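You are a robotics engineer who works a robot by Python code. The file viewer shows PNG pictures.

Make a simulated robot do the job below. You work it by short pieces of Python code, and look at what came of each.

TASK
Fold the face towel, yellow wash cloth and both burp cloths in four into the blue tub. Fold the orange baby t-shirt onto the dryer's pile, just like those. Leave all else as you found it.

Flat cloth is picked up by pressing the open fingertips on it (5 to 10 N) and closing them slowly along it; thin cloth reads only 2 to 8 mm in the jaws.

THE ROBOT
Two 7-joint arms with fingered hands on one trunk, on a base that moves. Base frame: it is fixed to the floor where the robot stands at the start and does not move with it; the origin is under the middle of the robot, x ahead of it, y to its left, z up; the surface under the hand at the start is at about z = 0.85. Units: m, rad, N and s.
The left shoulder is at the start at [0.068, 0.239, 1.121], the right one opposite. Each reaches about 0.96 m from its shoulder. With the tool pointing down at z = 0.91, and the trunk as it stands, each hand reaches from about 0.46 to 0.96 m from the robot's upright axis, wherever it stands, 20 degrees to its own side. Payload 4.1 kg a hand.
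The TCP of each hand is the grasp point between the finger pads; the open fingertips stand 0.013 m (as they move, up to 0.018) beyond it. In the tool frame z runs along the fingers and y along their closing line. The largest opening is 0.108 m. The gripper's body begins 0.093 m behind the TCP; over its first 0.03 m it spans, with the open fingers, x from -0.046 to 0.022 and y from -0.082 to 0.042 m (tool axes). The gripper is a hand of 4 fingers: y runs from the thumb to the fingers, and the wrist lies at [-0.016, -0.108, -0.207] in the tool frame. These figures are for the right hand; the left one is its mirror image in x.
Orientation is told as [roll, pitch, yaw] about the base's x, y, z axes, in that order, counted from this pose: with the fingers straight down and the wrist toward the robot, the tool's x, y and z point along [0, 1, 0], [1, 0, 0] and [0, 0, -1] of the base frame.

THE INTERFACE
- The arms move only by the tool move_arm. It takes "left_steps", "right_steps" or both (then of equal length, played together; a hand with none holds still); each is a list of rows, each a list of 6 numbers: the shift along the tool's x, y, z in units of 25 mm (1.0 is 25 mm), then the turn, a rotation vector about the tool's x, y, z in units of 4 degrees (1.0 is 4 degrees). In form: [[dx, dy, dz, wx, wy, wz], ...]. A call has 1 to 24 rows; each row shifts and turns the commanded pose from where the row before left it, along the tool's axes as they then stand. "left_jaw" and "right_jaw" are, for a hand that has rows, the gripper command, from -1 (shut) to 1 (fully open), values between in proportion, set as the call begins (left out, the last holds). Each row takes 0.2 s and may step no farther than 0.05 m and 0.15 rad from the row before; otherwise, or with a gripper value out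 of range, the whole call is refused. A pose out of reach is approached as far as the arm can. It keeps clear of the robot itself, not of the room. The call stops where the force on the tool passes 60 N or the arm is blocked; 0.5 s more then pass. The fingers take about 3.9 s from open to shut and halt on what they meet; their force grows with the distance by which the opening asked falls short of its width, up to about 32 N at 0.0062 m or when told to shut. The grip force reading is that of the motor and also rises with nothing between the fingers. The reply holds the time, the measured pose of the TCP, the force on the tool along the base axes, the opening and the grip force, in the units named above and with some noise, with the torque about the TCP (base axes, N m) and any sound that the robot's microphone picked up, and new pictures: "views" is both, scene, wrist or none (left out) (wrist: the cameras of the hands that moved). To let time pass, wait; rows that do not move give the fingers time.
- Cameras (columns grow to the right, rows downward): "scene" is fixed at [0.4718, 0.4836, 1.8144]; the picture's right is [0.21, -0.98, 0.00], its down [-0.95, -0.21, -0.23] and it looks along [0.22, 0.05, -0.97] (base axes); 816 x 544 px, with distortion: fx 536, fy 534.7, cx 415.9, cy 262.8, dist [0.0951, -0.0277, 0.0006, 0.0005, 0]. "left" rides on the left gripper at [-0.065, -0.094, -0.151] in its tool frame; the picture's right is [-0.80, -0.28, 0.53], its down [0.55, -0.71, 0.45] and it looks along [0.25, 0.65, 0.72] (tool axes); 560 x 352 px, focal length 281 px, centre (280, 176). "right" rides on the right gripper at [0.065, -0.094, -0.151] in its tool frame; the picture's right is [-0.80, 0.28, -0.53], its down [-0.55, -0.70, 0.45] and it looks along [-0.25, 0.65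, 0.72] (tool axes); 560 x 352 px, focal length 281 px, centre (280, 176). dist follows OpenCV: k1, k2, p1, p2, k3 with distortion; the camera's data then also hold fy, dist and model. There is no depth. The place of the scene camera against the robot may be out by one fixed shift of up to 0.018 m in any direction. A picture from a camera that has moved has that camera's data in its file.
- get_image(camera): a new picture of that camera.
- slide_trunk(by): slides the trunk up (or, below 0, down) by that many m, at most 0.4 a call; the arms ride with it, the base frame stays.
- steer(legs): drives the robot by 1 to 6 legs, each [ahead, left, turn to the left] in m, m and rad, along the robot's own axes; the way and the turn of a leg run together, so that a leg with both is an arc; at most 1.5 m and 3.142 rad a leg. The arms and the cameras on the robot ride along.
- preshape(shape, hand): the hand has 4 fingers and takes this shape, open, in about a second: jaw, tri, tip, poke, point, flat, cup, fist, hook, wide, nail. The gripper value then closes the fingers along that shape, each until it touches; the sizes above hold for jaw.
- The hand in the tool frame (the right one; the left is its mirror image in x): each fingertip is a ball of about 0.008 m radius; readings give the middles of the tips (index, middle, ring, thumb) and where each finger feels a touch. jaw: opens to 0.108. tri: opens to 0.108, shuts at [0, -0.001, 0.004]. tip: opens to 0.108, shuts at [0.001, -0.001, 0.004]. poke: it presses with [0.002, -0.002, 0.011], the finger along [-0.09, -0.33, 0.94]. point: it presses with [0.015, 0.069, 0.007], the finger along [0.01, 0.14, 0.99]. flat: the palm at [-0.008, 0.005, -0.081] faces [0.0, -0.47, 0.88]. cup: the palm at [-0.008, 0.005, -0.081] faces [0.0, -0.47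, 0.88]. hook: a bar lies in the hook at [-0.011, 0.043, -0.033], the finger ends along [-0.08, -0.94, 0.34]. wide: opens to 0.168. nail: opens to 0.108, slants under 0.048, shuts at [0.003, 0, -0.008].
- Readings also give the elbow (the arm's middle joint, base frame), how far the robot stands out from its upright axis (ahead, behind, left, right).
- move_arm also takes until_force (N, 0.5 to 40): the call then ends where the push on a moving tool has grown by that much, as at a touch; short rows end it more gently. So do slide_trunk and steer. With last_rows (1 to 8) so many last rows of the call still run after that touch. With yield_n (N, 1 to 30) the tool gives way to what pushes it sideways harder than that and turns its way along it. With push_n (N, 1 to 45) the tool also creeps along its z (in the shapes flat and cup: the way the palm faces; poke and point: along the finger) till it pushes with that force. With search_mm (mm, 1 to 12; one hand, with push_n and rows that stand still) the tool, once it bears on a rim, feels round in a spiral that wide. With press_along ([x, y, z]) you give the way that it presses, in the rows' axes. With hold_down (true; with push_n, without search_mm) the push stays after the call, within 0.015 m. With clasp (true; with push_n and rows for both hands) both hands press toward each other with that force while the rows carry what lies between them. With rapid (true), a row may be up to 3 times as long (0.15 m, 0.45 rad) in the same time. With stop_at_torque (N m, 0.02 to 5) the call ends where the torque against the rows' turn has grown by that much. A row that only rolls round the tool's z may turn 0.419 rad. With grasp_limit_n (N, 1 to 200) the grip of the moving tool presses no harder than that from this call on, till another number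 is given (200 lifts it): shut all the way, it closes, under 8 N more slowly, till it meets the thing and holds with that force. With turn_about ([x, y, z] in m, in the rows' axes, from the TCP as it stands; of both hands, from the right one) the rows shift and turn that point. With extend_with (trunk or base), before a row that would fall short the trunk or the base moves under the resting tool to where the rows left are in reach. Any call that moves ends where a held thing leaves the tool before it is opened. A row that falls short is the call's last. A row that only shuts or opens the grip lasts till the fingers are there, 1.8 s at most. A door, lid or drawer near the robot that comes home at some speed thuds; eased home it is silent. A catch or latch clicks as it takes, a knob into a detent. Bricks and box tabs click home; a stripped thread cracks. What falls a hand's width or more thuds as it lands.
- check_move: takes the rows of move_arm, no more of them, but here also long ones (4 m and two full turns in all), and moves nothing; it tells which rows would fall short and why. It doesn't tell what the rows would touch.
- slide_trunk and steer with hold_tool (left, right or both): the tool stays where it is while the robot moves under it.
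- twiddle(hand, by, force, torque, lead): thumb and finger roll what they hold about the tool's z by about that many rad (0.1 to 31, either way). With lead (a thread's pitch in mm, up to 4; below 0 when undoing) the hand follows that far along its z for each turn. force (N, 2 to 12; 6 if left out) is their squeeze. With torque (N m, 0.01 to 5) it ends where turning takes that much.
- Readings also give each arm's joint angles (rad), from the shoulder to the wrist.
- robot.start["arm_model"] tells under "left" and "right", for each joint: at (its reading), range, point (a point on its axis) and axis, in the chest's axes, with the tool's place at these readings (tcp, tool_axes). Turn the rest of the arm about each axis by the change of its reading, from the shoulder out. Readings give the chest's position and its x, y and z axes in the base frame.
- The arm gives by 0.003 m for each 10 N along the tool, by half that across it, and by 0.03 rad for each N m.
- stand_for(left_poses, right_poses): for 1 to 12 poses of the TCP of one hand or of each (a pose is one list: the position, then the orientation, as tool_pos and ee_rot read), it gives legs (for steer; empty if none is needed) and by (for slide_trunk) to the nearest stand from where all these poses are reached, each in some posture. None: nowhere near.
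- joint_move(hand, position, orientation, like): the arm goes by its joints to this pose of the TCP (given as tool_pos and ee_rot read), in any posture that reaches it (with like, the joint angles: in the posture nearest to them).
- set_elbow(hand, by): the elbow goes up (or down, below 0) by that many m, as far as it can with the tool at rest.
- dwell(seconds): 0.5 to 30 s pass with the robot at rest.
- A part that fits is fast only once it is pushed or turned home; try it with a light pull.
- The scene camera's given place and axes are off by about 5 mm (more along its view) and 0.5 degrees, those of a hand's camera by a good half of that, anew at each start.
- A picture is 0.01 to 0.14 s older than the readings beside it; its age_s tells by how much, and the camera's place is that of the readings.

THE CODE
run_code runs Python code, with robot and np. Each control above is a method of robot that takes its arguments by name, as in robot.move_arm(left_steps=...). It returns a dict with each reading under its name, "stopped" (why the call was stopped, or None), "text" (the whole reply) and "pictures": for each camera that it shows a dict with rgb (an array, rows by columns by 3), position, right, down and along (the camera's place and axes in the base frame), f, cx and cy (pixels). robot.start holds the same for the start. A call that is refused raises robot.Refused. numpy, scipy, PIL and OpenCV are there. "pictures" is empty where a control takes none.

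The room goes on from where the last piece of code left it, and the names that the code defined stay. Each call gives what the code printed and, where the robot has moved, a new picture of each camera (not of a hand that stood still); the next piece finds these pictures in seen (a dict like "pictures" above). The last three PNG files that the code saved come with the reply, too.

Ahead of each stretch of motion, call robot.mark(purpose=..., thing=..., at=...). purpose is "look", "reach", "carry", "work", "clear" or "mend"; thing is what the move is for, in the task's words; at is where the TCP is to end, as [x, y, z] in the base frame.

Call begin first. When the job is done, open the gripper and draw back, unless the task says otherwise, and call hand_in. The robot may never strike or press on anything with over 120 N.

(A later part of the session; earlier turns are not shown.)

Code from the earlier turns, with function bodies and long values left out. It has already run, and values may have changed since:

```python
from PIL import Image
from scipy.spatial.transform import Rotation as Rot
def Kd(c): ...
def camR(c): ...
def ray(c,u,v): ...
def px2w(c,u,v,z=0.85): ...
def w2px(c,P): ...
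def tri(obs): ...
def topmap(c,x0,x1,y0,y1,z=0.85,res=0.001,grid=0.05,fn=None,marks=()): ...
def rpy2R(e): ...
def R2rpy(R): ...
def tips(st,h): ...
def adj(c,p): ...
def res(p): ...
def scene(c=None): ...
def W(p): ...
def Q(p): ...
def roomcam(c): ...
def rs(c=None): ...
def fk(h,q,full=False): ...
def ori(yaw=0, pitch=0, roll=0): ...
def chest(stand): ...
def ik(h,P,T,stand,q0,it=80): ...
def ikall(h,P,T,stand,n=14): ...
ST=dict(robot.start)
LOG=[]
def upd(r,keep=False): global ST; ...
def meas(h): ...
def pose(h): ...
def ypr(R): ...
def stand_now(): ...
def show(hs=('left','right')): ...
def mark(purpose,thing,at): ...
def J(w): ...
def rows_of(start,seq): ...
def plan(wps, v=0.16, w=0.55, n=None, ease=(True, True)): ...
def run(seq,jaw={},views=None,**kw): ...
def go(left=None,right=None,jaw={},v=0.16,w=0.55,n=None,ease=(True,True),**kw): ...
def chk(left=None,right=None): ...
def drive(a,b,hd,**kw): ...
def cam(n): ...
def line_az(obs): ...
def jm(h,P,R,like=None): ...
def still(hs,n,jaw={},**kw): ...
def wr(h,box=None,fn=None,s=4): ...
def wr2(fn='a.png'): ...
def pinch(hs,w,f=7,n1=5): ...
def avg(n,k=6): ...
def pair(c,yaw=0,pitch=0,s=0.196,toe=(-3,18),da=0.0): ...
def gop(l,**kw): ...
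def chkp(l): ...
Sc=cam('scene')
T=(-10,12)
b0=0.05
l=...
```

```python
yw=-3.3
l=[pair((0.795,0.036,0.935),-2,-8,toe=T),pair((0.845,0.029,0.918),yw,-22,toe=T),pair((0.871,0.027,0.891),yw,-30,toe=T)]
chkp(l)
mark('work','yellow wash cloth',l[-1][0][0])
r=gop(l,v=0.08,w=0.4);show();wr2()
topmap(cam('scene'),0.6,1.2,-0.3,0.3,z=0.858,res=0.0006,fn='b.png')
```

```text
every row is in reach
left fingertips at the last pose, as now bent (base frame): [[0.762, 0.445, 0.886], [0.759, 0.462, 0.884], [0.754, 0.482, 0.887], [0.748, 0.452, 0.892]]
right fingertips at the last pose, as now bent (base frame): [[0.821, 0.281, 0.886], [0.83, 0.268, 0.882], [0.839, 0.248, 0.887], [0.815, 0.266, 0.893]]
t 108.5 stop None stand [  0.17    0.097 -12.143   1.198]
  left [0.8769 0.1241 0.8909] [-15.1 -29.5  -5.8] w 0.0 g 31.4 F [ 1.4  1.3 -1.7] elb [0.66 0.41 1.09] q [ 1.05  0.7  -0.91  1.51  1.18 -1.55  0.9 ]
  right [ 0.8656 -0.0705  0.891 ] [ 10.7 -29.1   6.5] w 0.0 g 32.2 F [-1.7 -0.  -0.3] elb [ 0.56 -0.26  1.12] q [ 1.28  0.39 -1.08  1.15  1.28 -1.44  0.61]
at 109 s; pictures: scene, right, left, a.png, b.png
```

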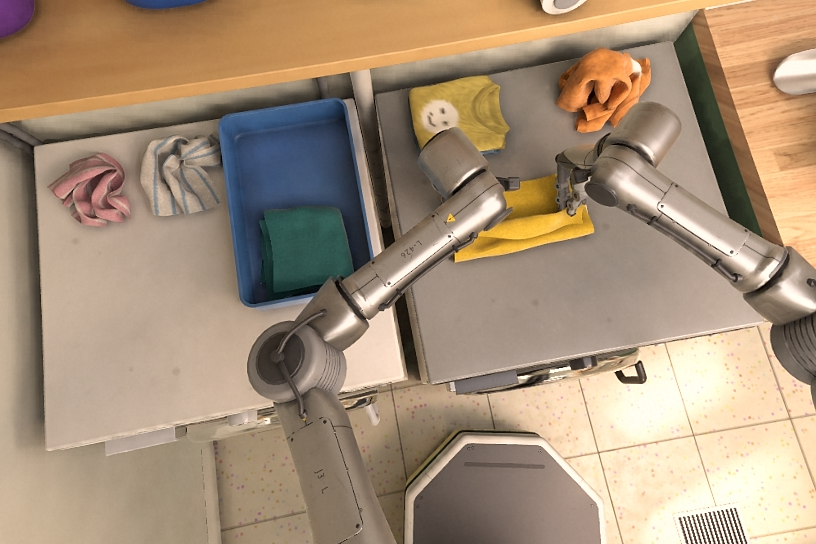

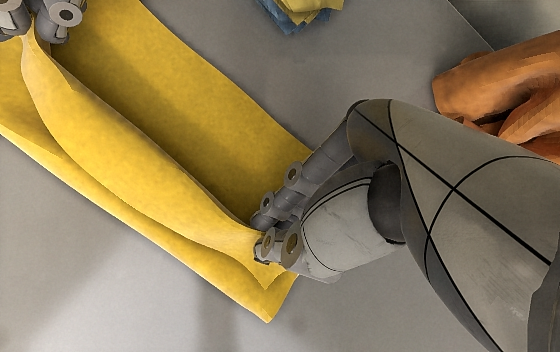

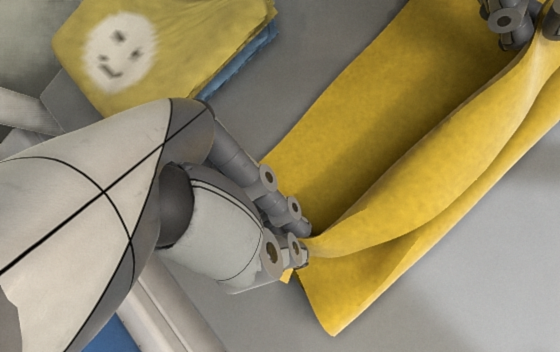

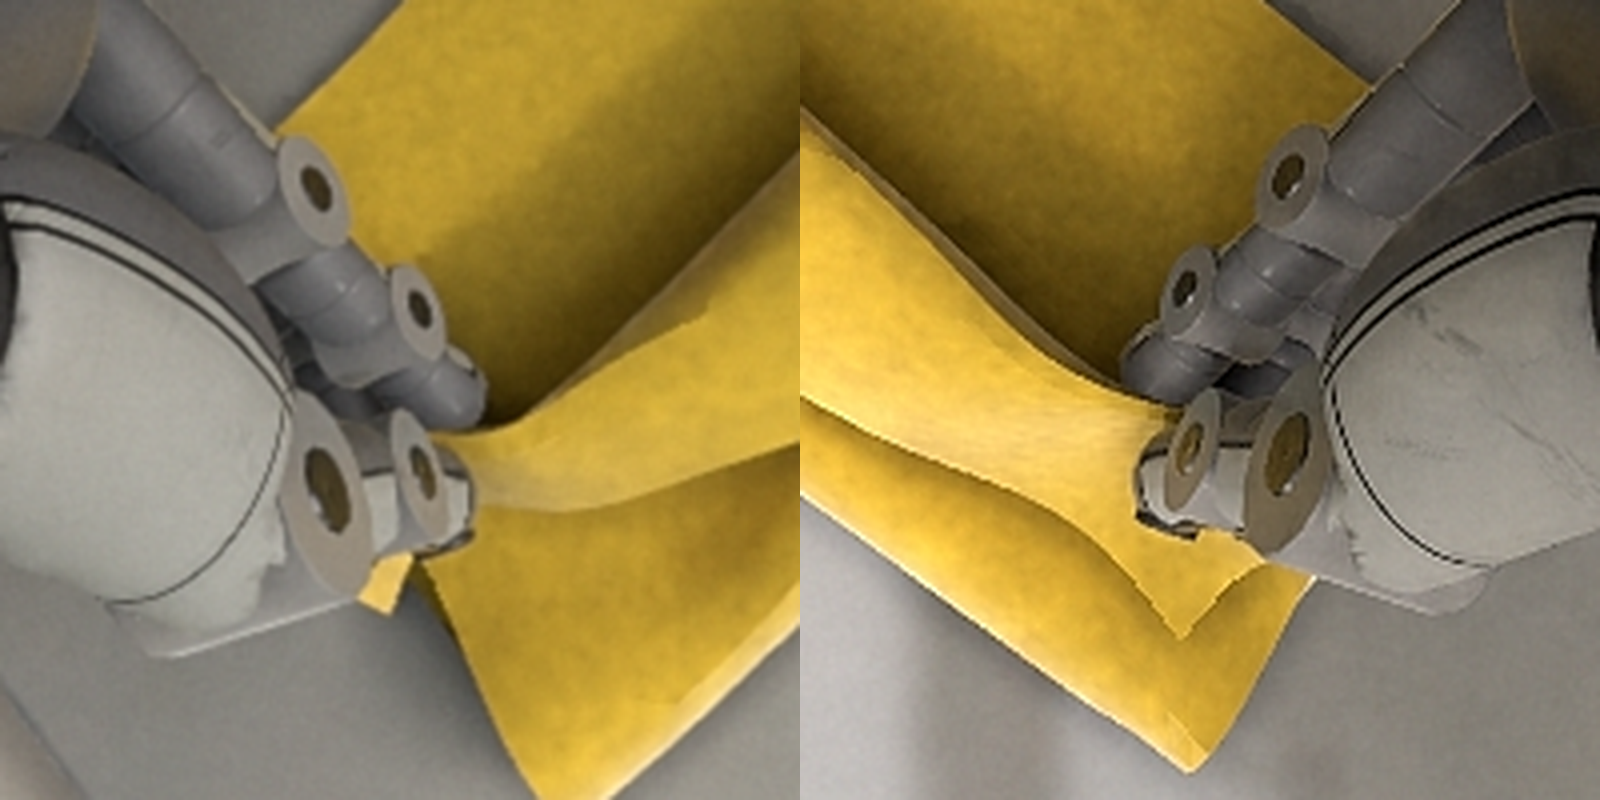

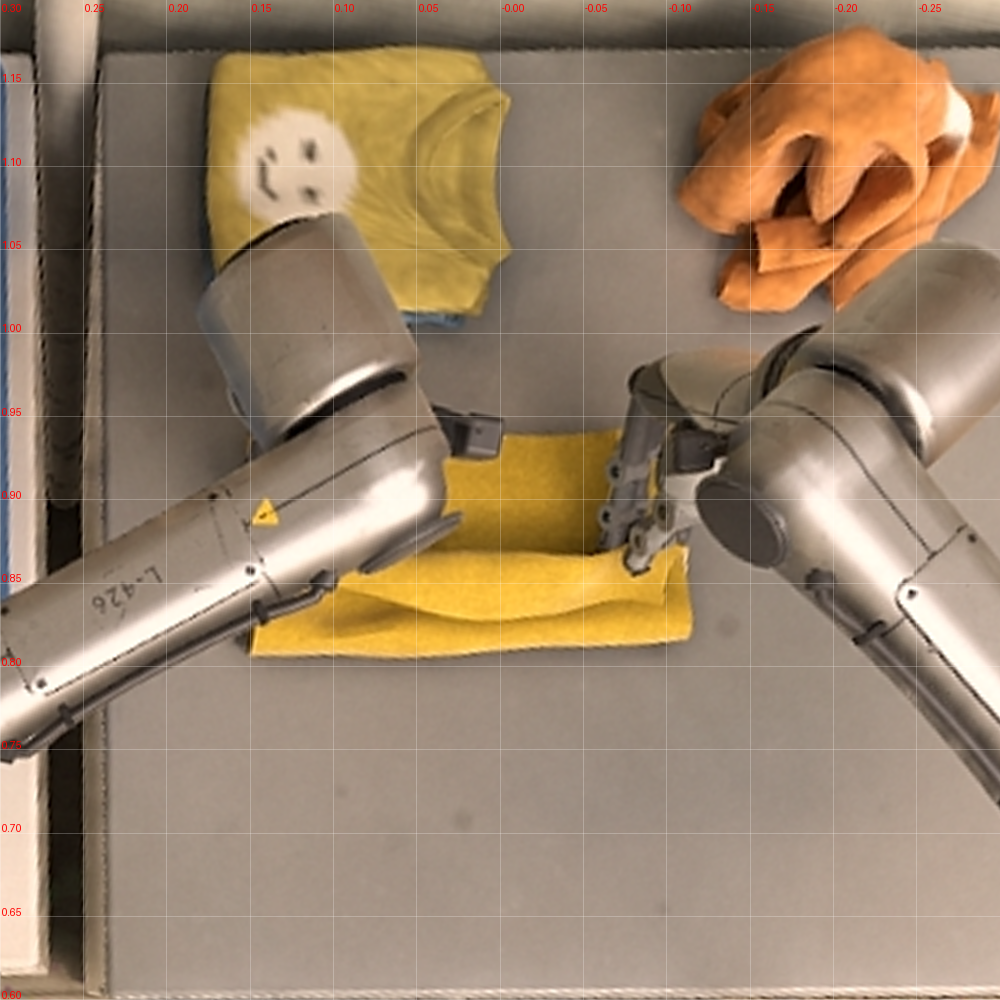

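```python
Lc=cam('left');Rc=cam('right');Sc=cam('scene')
print('L far edge',[px2w(Lc,*p,0.854)[:2] for p in [(258,163),(330,82),(408,1)]],'fold',[px2w(Lc,*p,0.862)[:2] for p in [(334,336),(450,226),(559,114)]])
print('R far edge',[px2w(Rc,*p,0.854)[:2] for p in [(143,1),(230,78),(310,147)]],'fold',[px2w(Rc,*p,0.862)[:2] for p in [(268,323),(130,226),(1,131)]])
print(ST['left_fingertips'])
Image.fromarray(Lc['rgb']).resize((1400,880),Image.LANCZOS).save('a.png')
Image.fromarray(Rc['rgb']).resize((1400,880),Image.LANCZOS).save('b.png')
```

```text
L far edge [array([0.936 , 0.1107]), array([0.9396, 0.0237]), array([ 0.9395, -0.059 ])] fold [array([0.8028, 0.1551]), array([0.8058, 0.045 ]), array([ 0.812, -0.051])]
R far edge [array([0.9405, 0.115 ]), array([0.9407, 0.0288]), array([ 0.9421, -0.0573])] fold [array([ 0.8136, -0.1135]), array([0.8091, 0.0066]), array([0.8076, 0.1053])]
[[-0.0093, 0.0022, 0.0047], [0.008, 0.0025, 0.0042], [0.0282, -0.0003, 0.0012], [0.0, -0.0137, 0.0042]]
at 109 s; pictures: a.png, b.png
```

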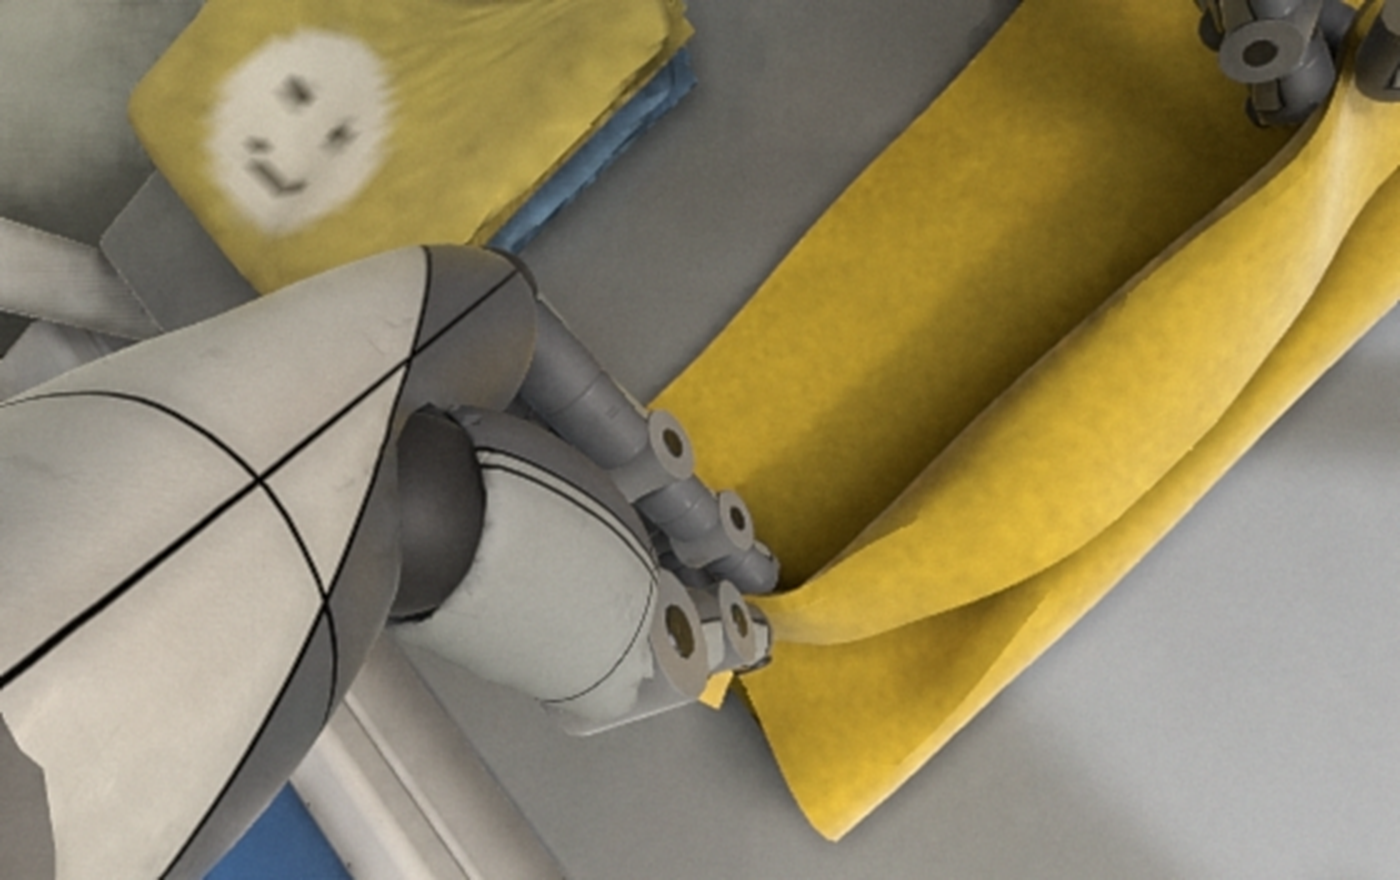

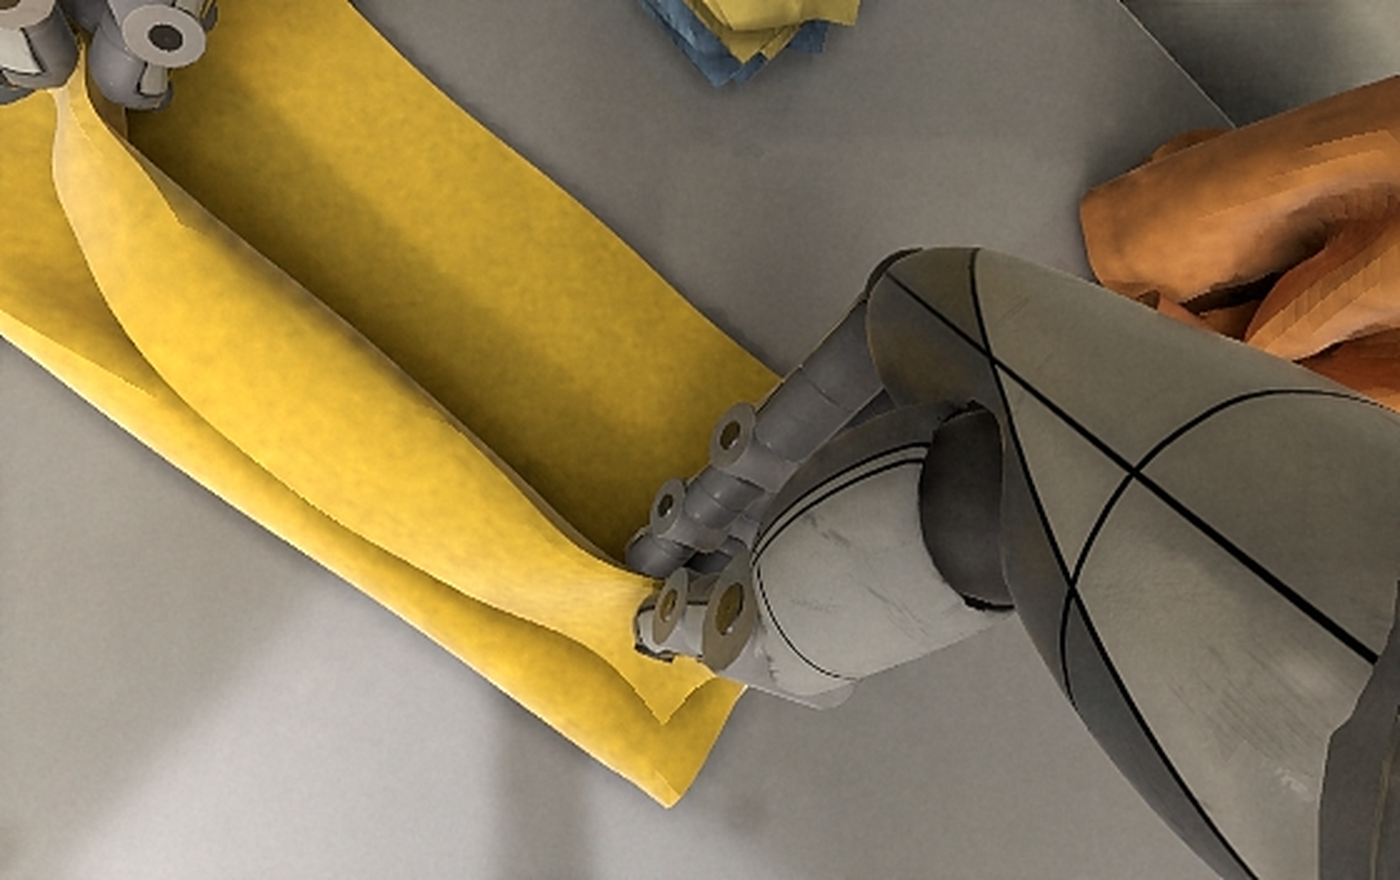

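```python
l=[pair((0.878,0.027,0.890),-6.5,-30,toe=T)]
gop(l,v=0.05,n=2,ease=(True,False))
l=[pair((0.892,0.027,0.881),-6,-25,toe=T),pair((0.916,0.026,0.877),-5,-10,toe=T),pair((0.948,0.025,0.884),-4,0,toe=T)]
L=[p[0] for p in l]+[((0.945,0.125,0.93),ori(-25)),((0.90,0.12,0.96),ori(-55))]
Rr=[p[1] for p in l]+[((0.935,-0.085,0.93),ori(12)),((0.80,-0.16,0.98),ori(25))]
mark('clear','yellow wash cloth',L[-1][0])
r=go(left=L,right=Rr,jaw={'left':0.035,'right':0.035},v=0.11,w=0.5);show()
topmap(cam('scene'),0.6,1.2,-0.3,0.3,z=0.858,res=0.0006,fn='b.png')
```

```text
t 114.0 stop None stand [  0.17    0.097 -12.143   1.198]
  left [0.8998 0.1201 0.9593] [-55.1  -0.1   0.2] w 0.0363 g 0.0 F [3.  0.8 0.2] elb [0.63 0.49 1.12] q [ 1.02  0.92 -0.9   1.78  1.2  -1.08  0.25]
  right [ 0.7992 -0.1594  0.9804] [25.  -0.3 -0.2] w 0.0371 g 0.1 F [-0.7 -0.7 -1.4] elb [ 0.45 -0.44  1.14] q [ 1.09  0.93 -1.01  1.96  1.05 -1.13  0.62]
at 114 s; pictures: scene, right, left, b.png
```

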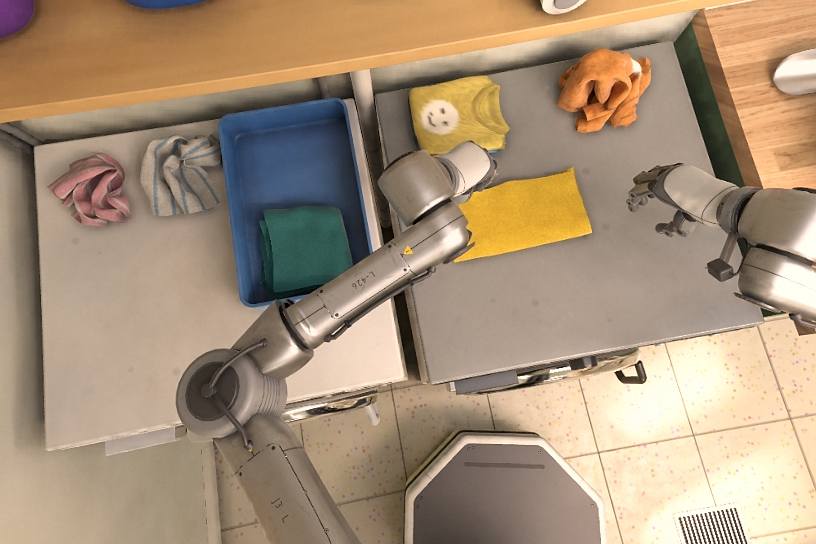

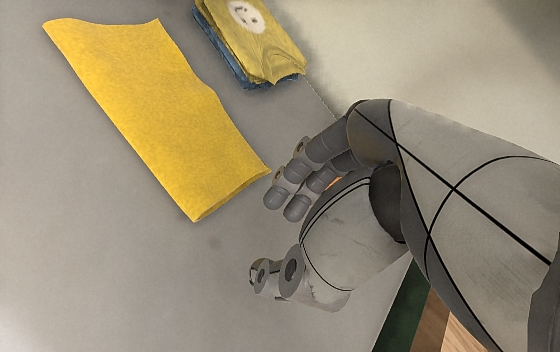

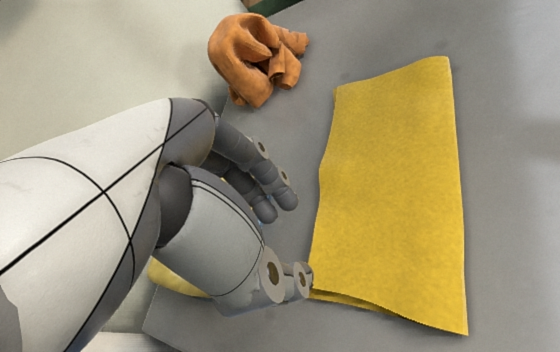

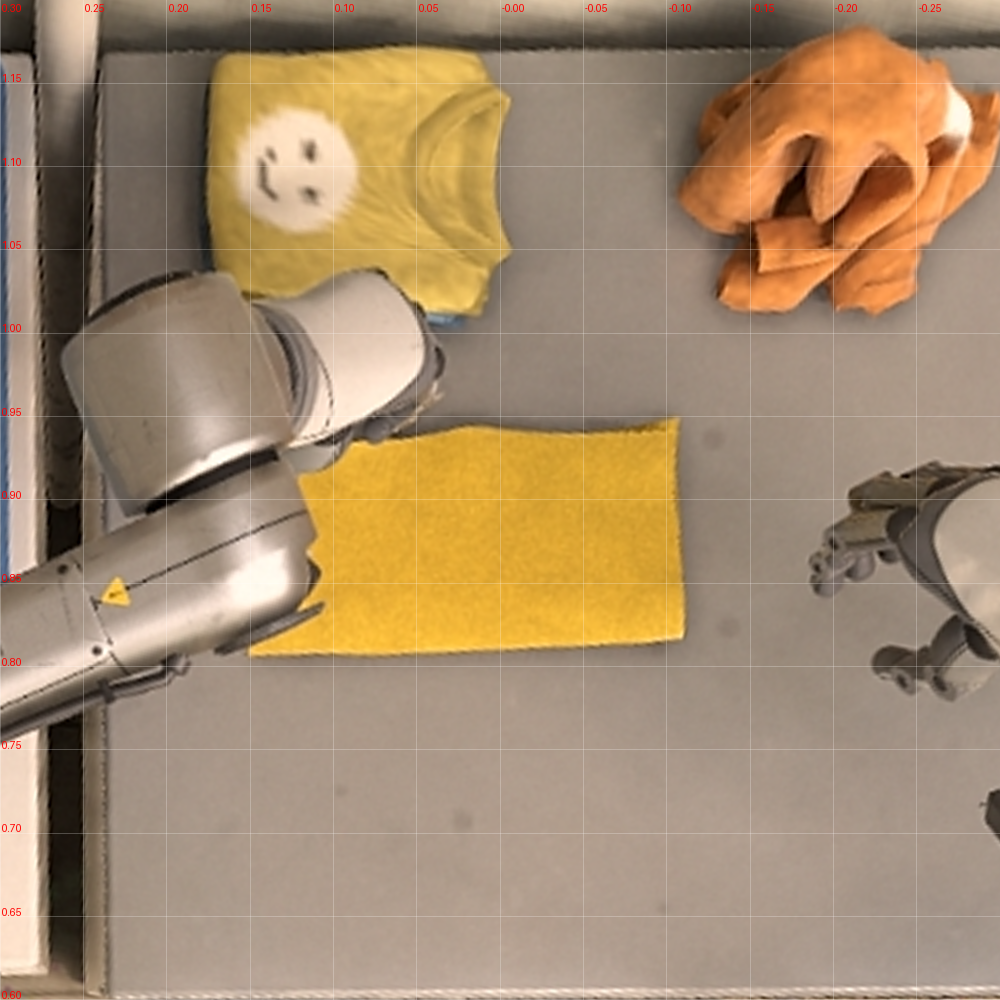

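```python
Pc=np.array([0.874,0.034,0.8685])
mark('reach','yellow wash cloth',Pc)
r=go(left=[((0.88,0.06,0.925),ori(-80)),(Pc+[0,0,0.018],ori(-88)),(Pc,ori(-88))],right=[((0.73,-0.19,0.99),ori(28)),((0.70,-0.2,0.995),ori(30)),((0.68,-0.2,1.0),ori(30))],jaw={'left':0.072},v=0.12,n=9);show(['left'])
pinch(['left'],0.072)
topmap(cam('scene'),0.6,1.2,-0.3,0.3,z=0.858,res=0.0006,fn='b.png')
```

```text
t 116.4 stop None stand [  0.17    0.097 -12.143   1.199]
  left [0.8739 0.0328 0.8689] [-88.   -0.   -0.1] w 0.071 g 0.0 F [0.8 1.2 2.1] elb [0.66 0.4  1.09] q [ 1.05  0.68 -0.98  1.49  1.51 -1.04 -0.48]
t 117.9 stop None stand [  0.17    0.097 -12.143   1.199]
  left [0.8743 0.0324 0.8673] [-88.    0.2   0. ] w 0.0515 g 3.9 F [1.3 0.7 4.9] elb [0.66 0.4  1.08] q [ 1.05  0.68 -0.98  1.48  1.51 -1.04 -0.48]
t 121.1 stop None stand [  0.17    0.097 -12.143   1.199]
  left [0.8746 0.0331 0.8689] [-87.9   0.1  -0. ] w 0.0074 g 31.4 F [0.2 2.4 8.3] elb [0.66 0.4  1.09] q [ 1.05  0.68 -0.98  1.48  1.51 -1.04 -0.48]
[[[-0.0079, 0.0134, 0.0043], [0.0099, 0.0118, 0.0047], [0.028, 0.0084, 0.002], [-0.0024, -0.0056, -0.0003]]]
at 121 s; pictures: scene, right, left, b.png
```

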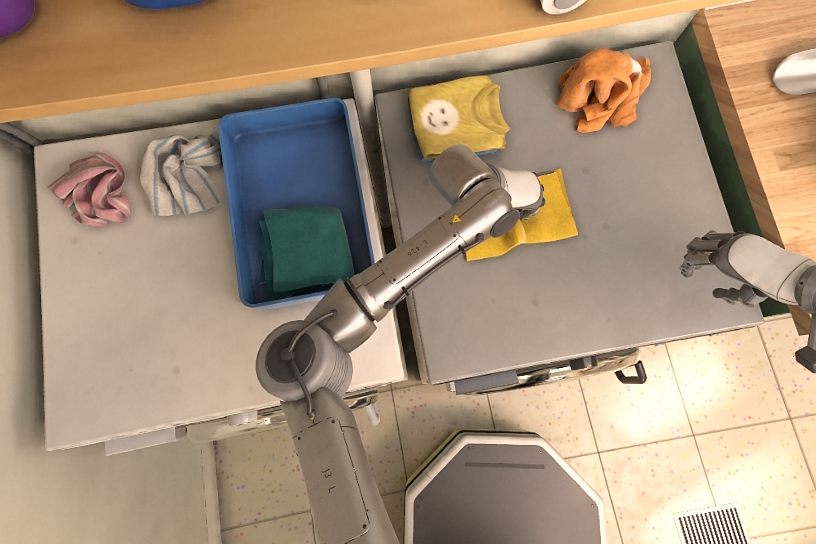

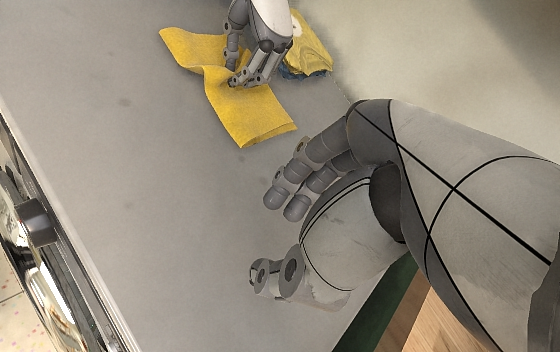

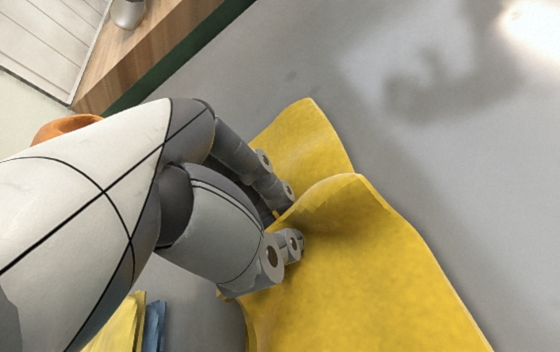

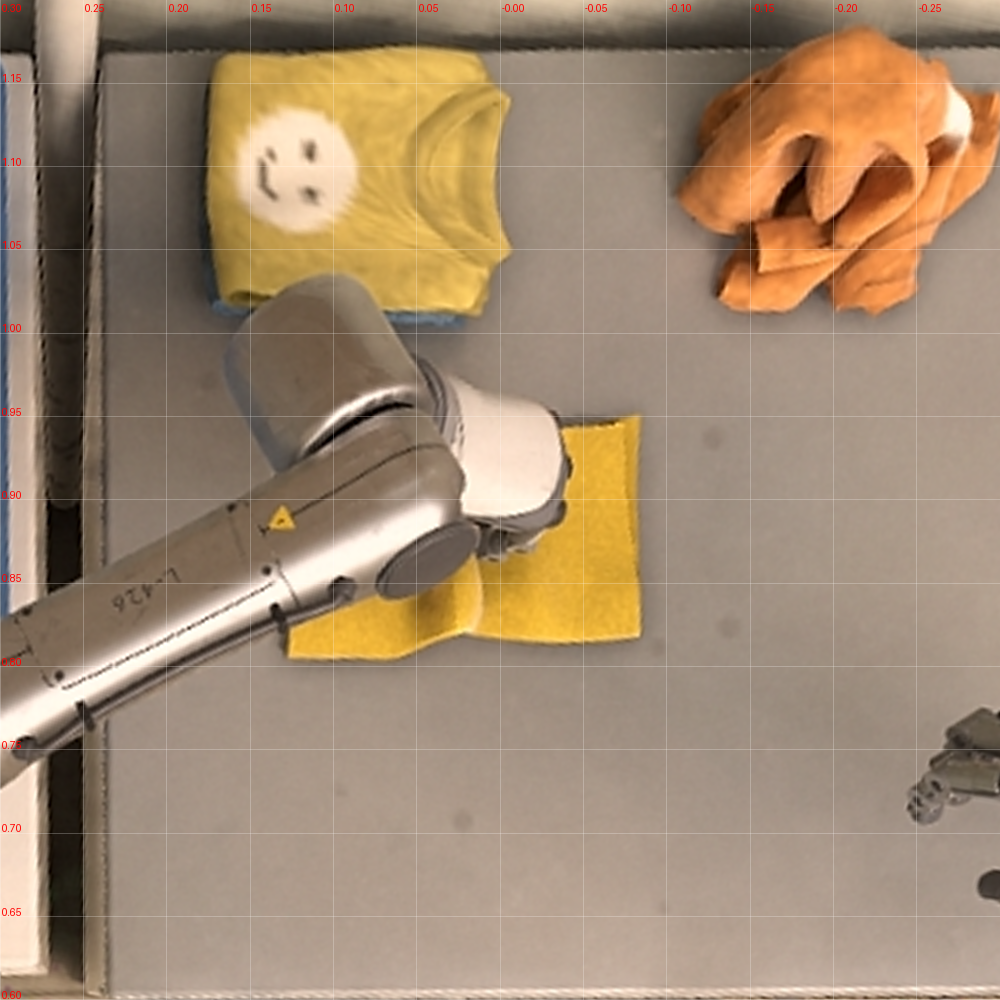

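```python
mark('carry','yellow wash cloth',(1.07,0.407,0.886))
pth=[((0.872,0.035,0.91),ori(-88)),((0.835,0.06,0.975),ori(-75)),((0.775,0.16,1.03),ori(-45))]
r=go(left=pth,v=0.12,w=0.6);show(['left']);print(ST['left_fingertips'])
Image.fromarray(cam('right')['rgb']).resize((1120,704),Image.LANCZOS).save('a.png')
```

```text
t 124.2 stop None stand [  0.17    0.097 -12.143   1.198]
  left [0.7749 0.1603 1.0301] [-45.1   0.2   0. ] w 0.0031 g 31.5 F [ 2.1 -1.3 -0.3] elb [0.59 0.56 1.16] q [ 0.96  1.17 -0.82  2.3   1.1  -1.23  0.75]
[[-0.0093, 0.0125, 0.0054], [0.0113, 0.01, 0.0048], [0.0274, 0.0041, 0.0011], [-0.001, -0.0064, 0.0006]]
at 124 s; pictures: scene, left, a.png
```

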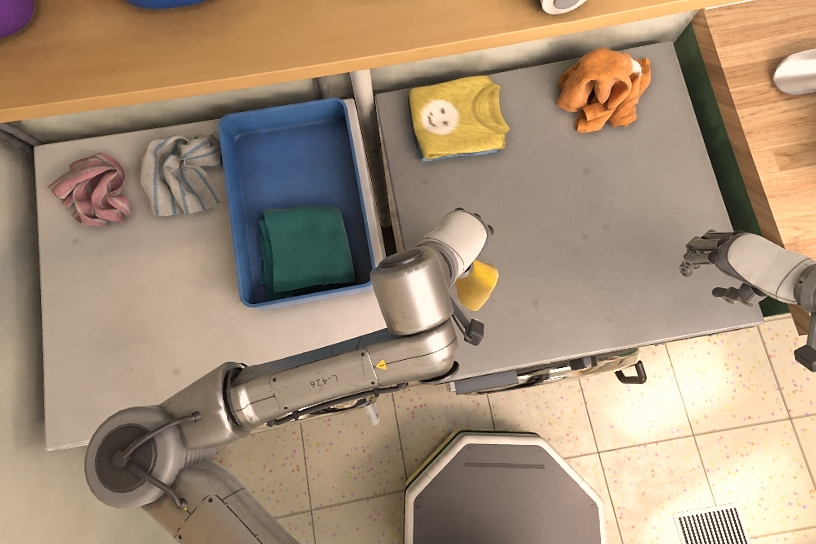

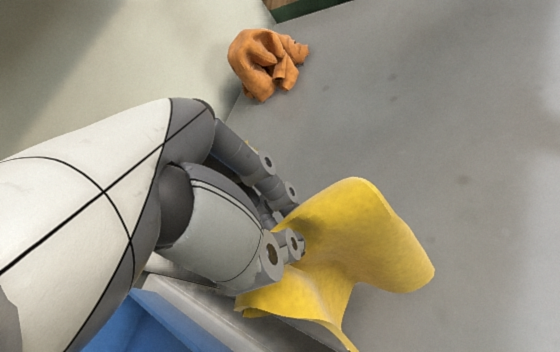

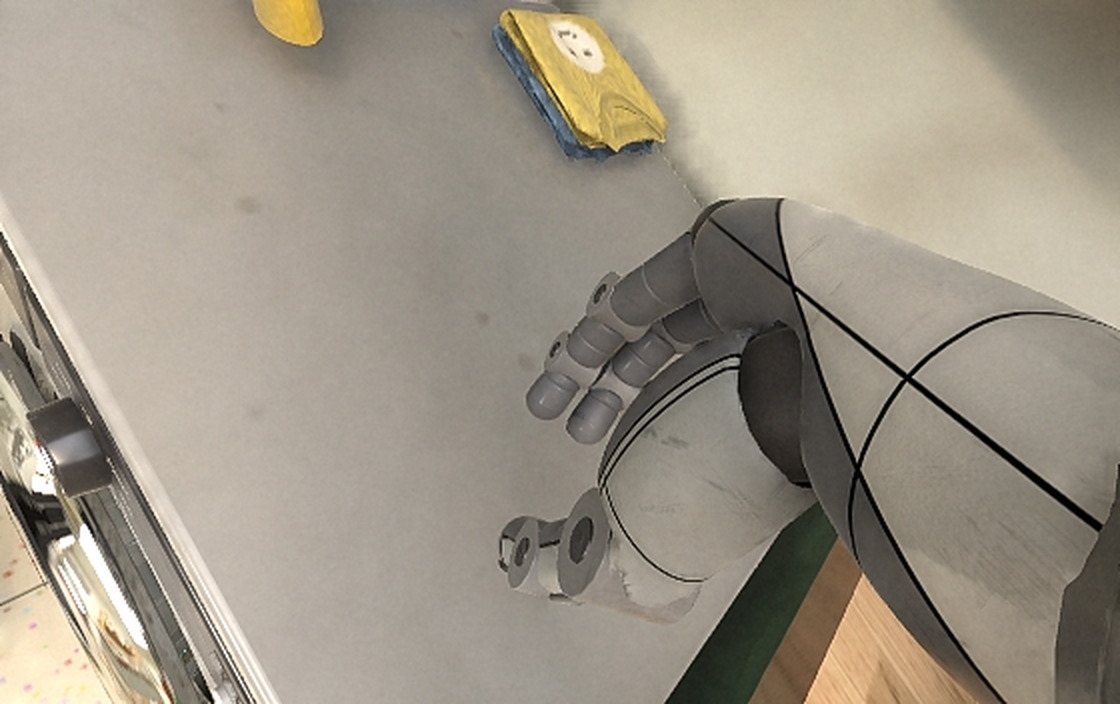

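```python
pth=[((0.735,0.30,1.02),ori(-20)),((0.722,0.392,1.0),ori(-3)),((0.76,0.407,0.98),ori(0)),((0.82,0.407,0.967),ori(0,-5)),((0.88,0.407,0.96),ori(0,-8)),((0.95,0.407,0.945),ori(0,-6)),((1.02,0.407,0.925),ori(0,0)),((1.055,0.407,0.908),ori(0,2))]
chk(left=pth)
r=go(left=pth,v=0.14);show(['left'])
topmap(cam('scene'),0.7,1.2,0.2,0.65,z=0.885,res=0.0005,fn='a.png')
```

```text
every row is in reach
left fingertips at the last pose, as now bent (base frame): [[0.829, 0.781, 0.903], [0.82, 0.799, 0.903], [0.808, 0.813, 0.907], [0.808, 0.781, 0.907]]
t 131.2 stop None stand [  0.17    0.097 -12.143   1.199]
  left [1.0549 0.407  0.9084] [-0.3  1.7  0.3] w 0.0008 g 32.0 F [-0.6  0.9 -0.4] elb [0.61 0.5  1.07] q [ 0.82  0.88 -0.57  1.22  0.75 -1.1   0.56]
at 131 s; pictures: scene, left, a.png
```

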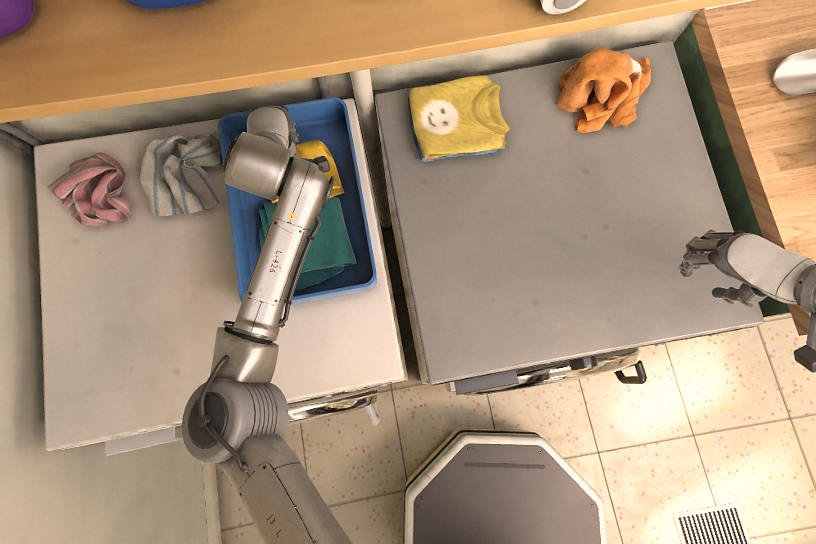

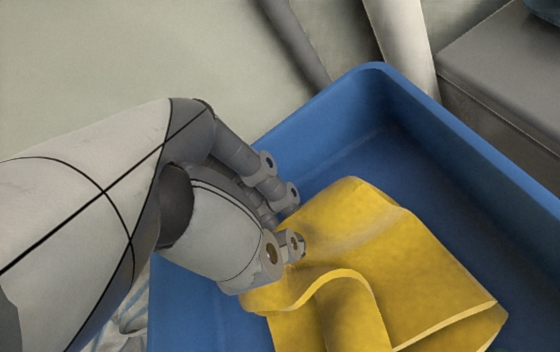

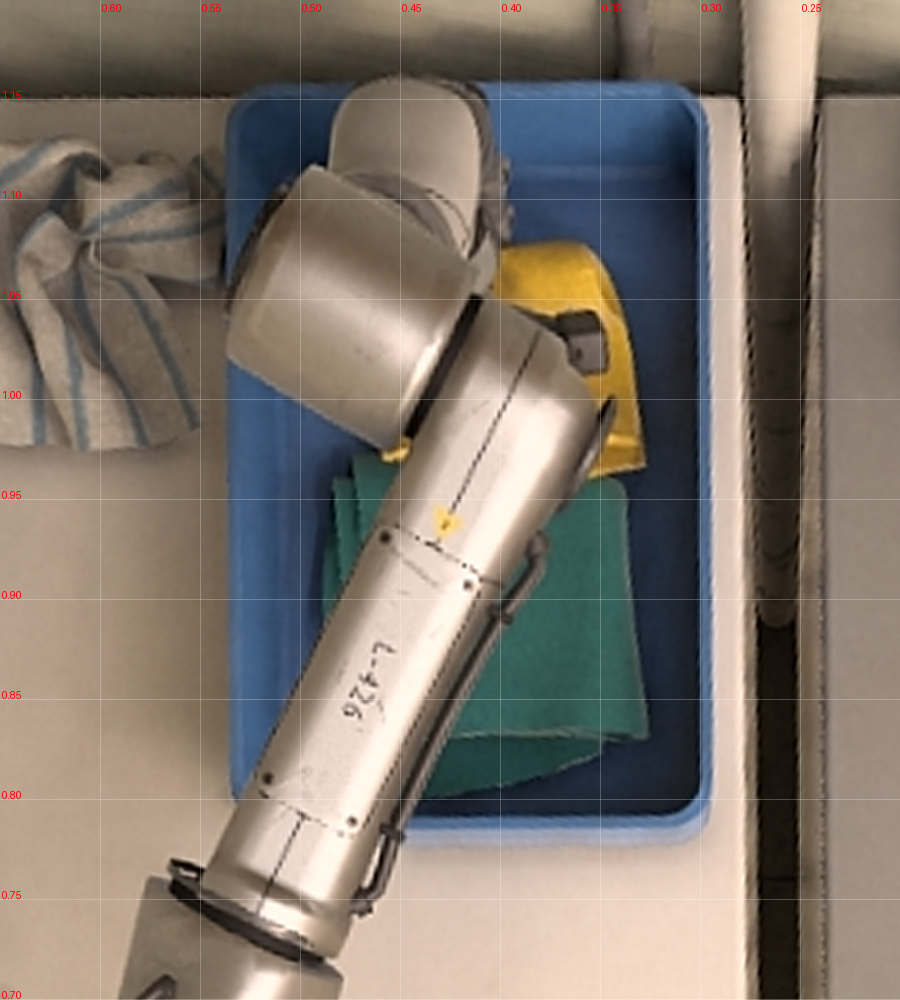

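```python
Lc=avg('left');Sc=avg('scene')
Image.fromarray(Lc['rgb']).crop((200,130,540,352)).resize((1360,888),Image.LANCZOS).save('a.png')
def gam(im,g=0.7): return Image.fromarray((255*(np.array(im)/255.)**g).astype(np.uint8))
gam(Image.fromarray(Sc['rgb']).crop((240,120,380,310)).resize((840,1140),Image.LANCZOS)).save('b.png')
print(ST['left_fingertips'])
```

```text
[[-0.0101, 0.0103, 0.0055], [0.0088, 0.0091, 0.0051], [0.0282, 0.0028, 0.0003], [-0.0005, -0.0069, 0.0022]]
at 131 s; pictures: a.png, b.png
```

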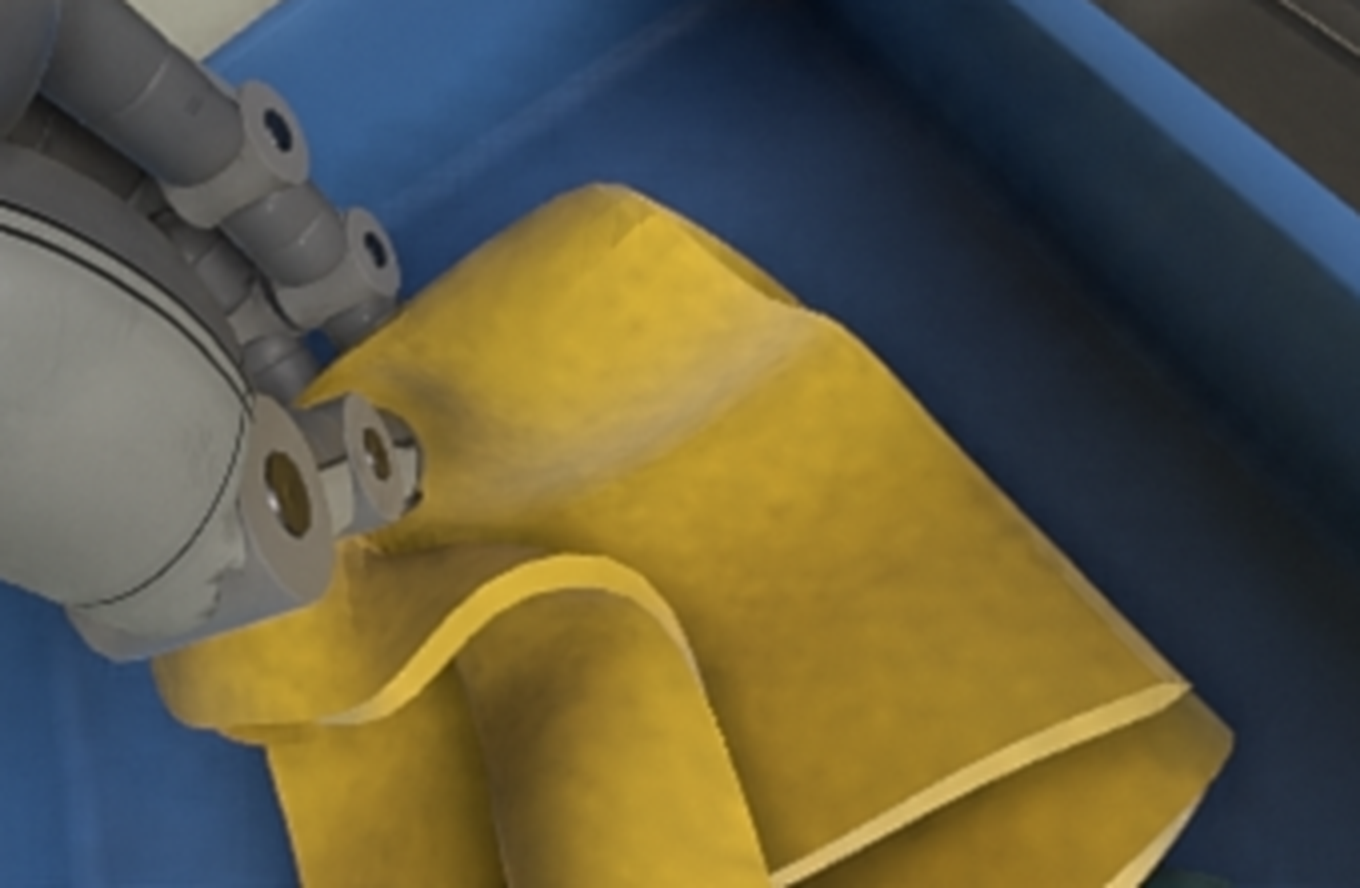

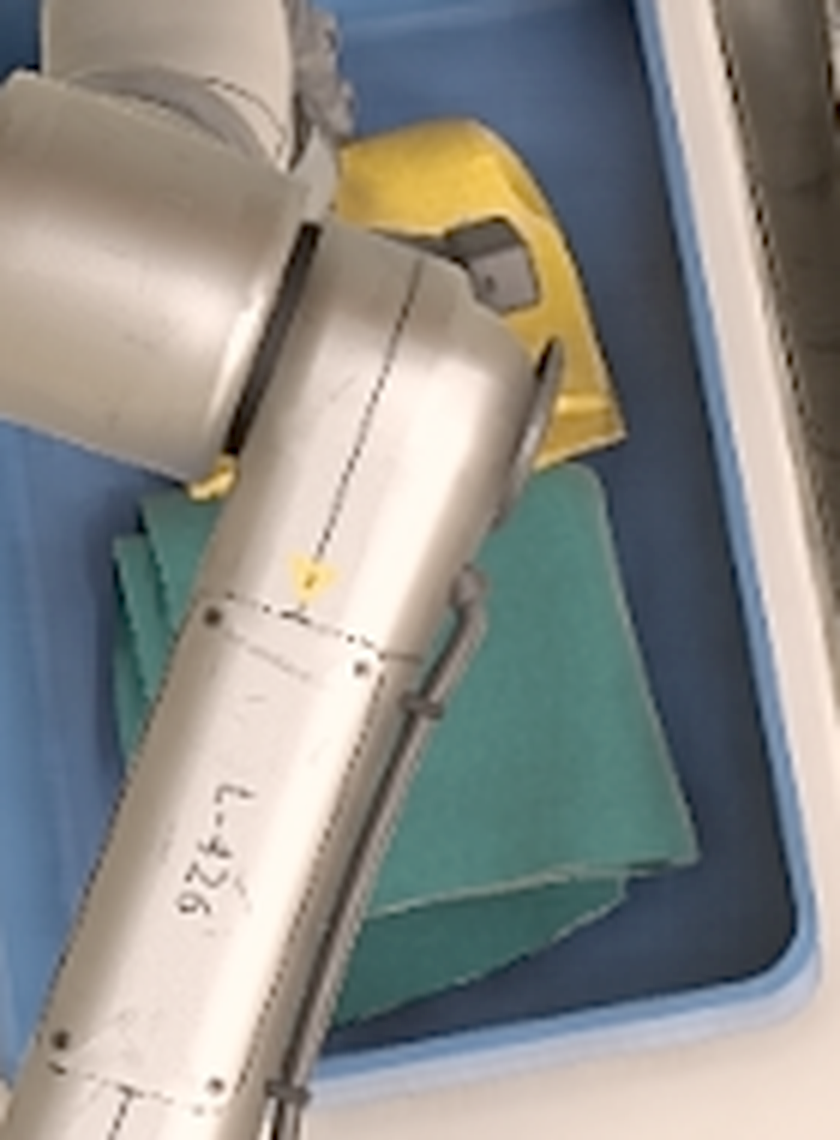

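```python
r=go(left=[((1.068,0.407,0.895),ori(0,0)),((1.073,0.407,0.884),ori(0,-2))],v=0.05,ease=(True,True));show(['left'])
mark('clear','yellow wash cloth',(1.0,0.5,0.98))
r=go(left=[((1.078,0.407,0.886),ori(0,0)),((1.085,0.409,0.905),ori(0,6)),((1.075,0.43,0.945),ori(0,12)),((1.02,0.52,0.985),ori(0,18))],jaw={'left':0.03},v=0.07,w=0.4);show(['left'])
topmap(cam('scene'),0.7,1.2,0.2,0.65,z=0.875,res=0.0005,fn='a.png')
```

```text
t 132.8 stop None stand [  0.17    0.097 -12.143   1.199]
  left [1.0732 0.4073 0.8864] [ 0.1 -1.6  0. ] w 0.0004 g 32.2 F [-0.3  1.2  5.2] elb [0.63 0.47 1.08] q [ 0.91  0.81 -0.61  1.    0.81 -1.07  0.46]
t 136.2 stop None stand [  0.17    0.097 -12.143   1.199]
  left [1.02   0.5204 0.9819] [ 0.1 17.7 -0.3] w 0.0308 g 0.1 F [-0.1  0.4 -0.5] elb [0.52 0.6  1.08] q [ 0.53  1.14 -0.36  1.51  0.73 -0.87  0.62]
at 136 s; pictures: scene, left, a.png
```

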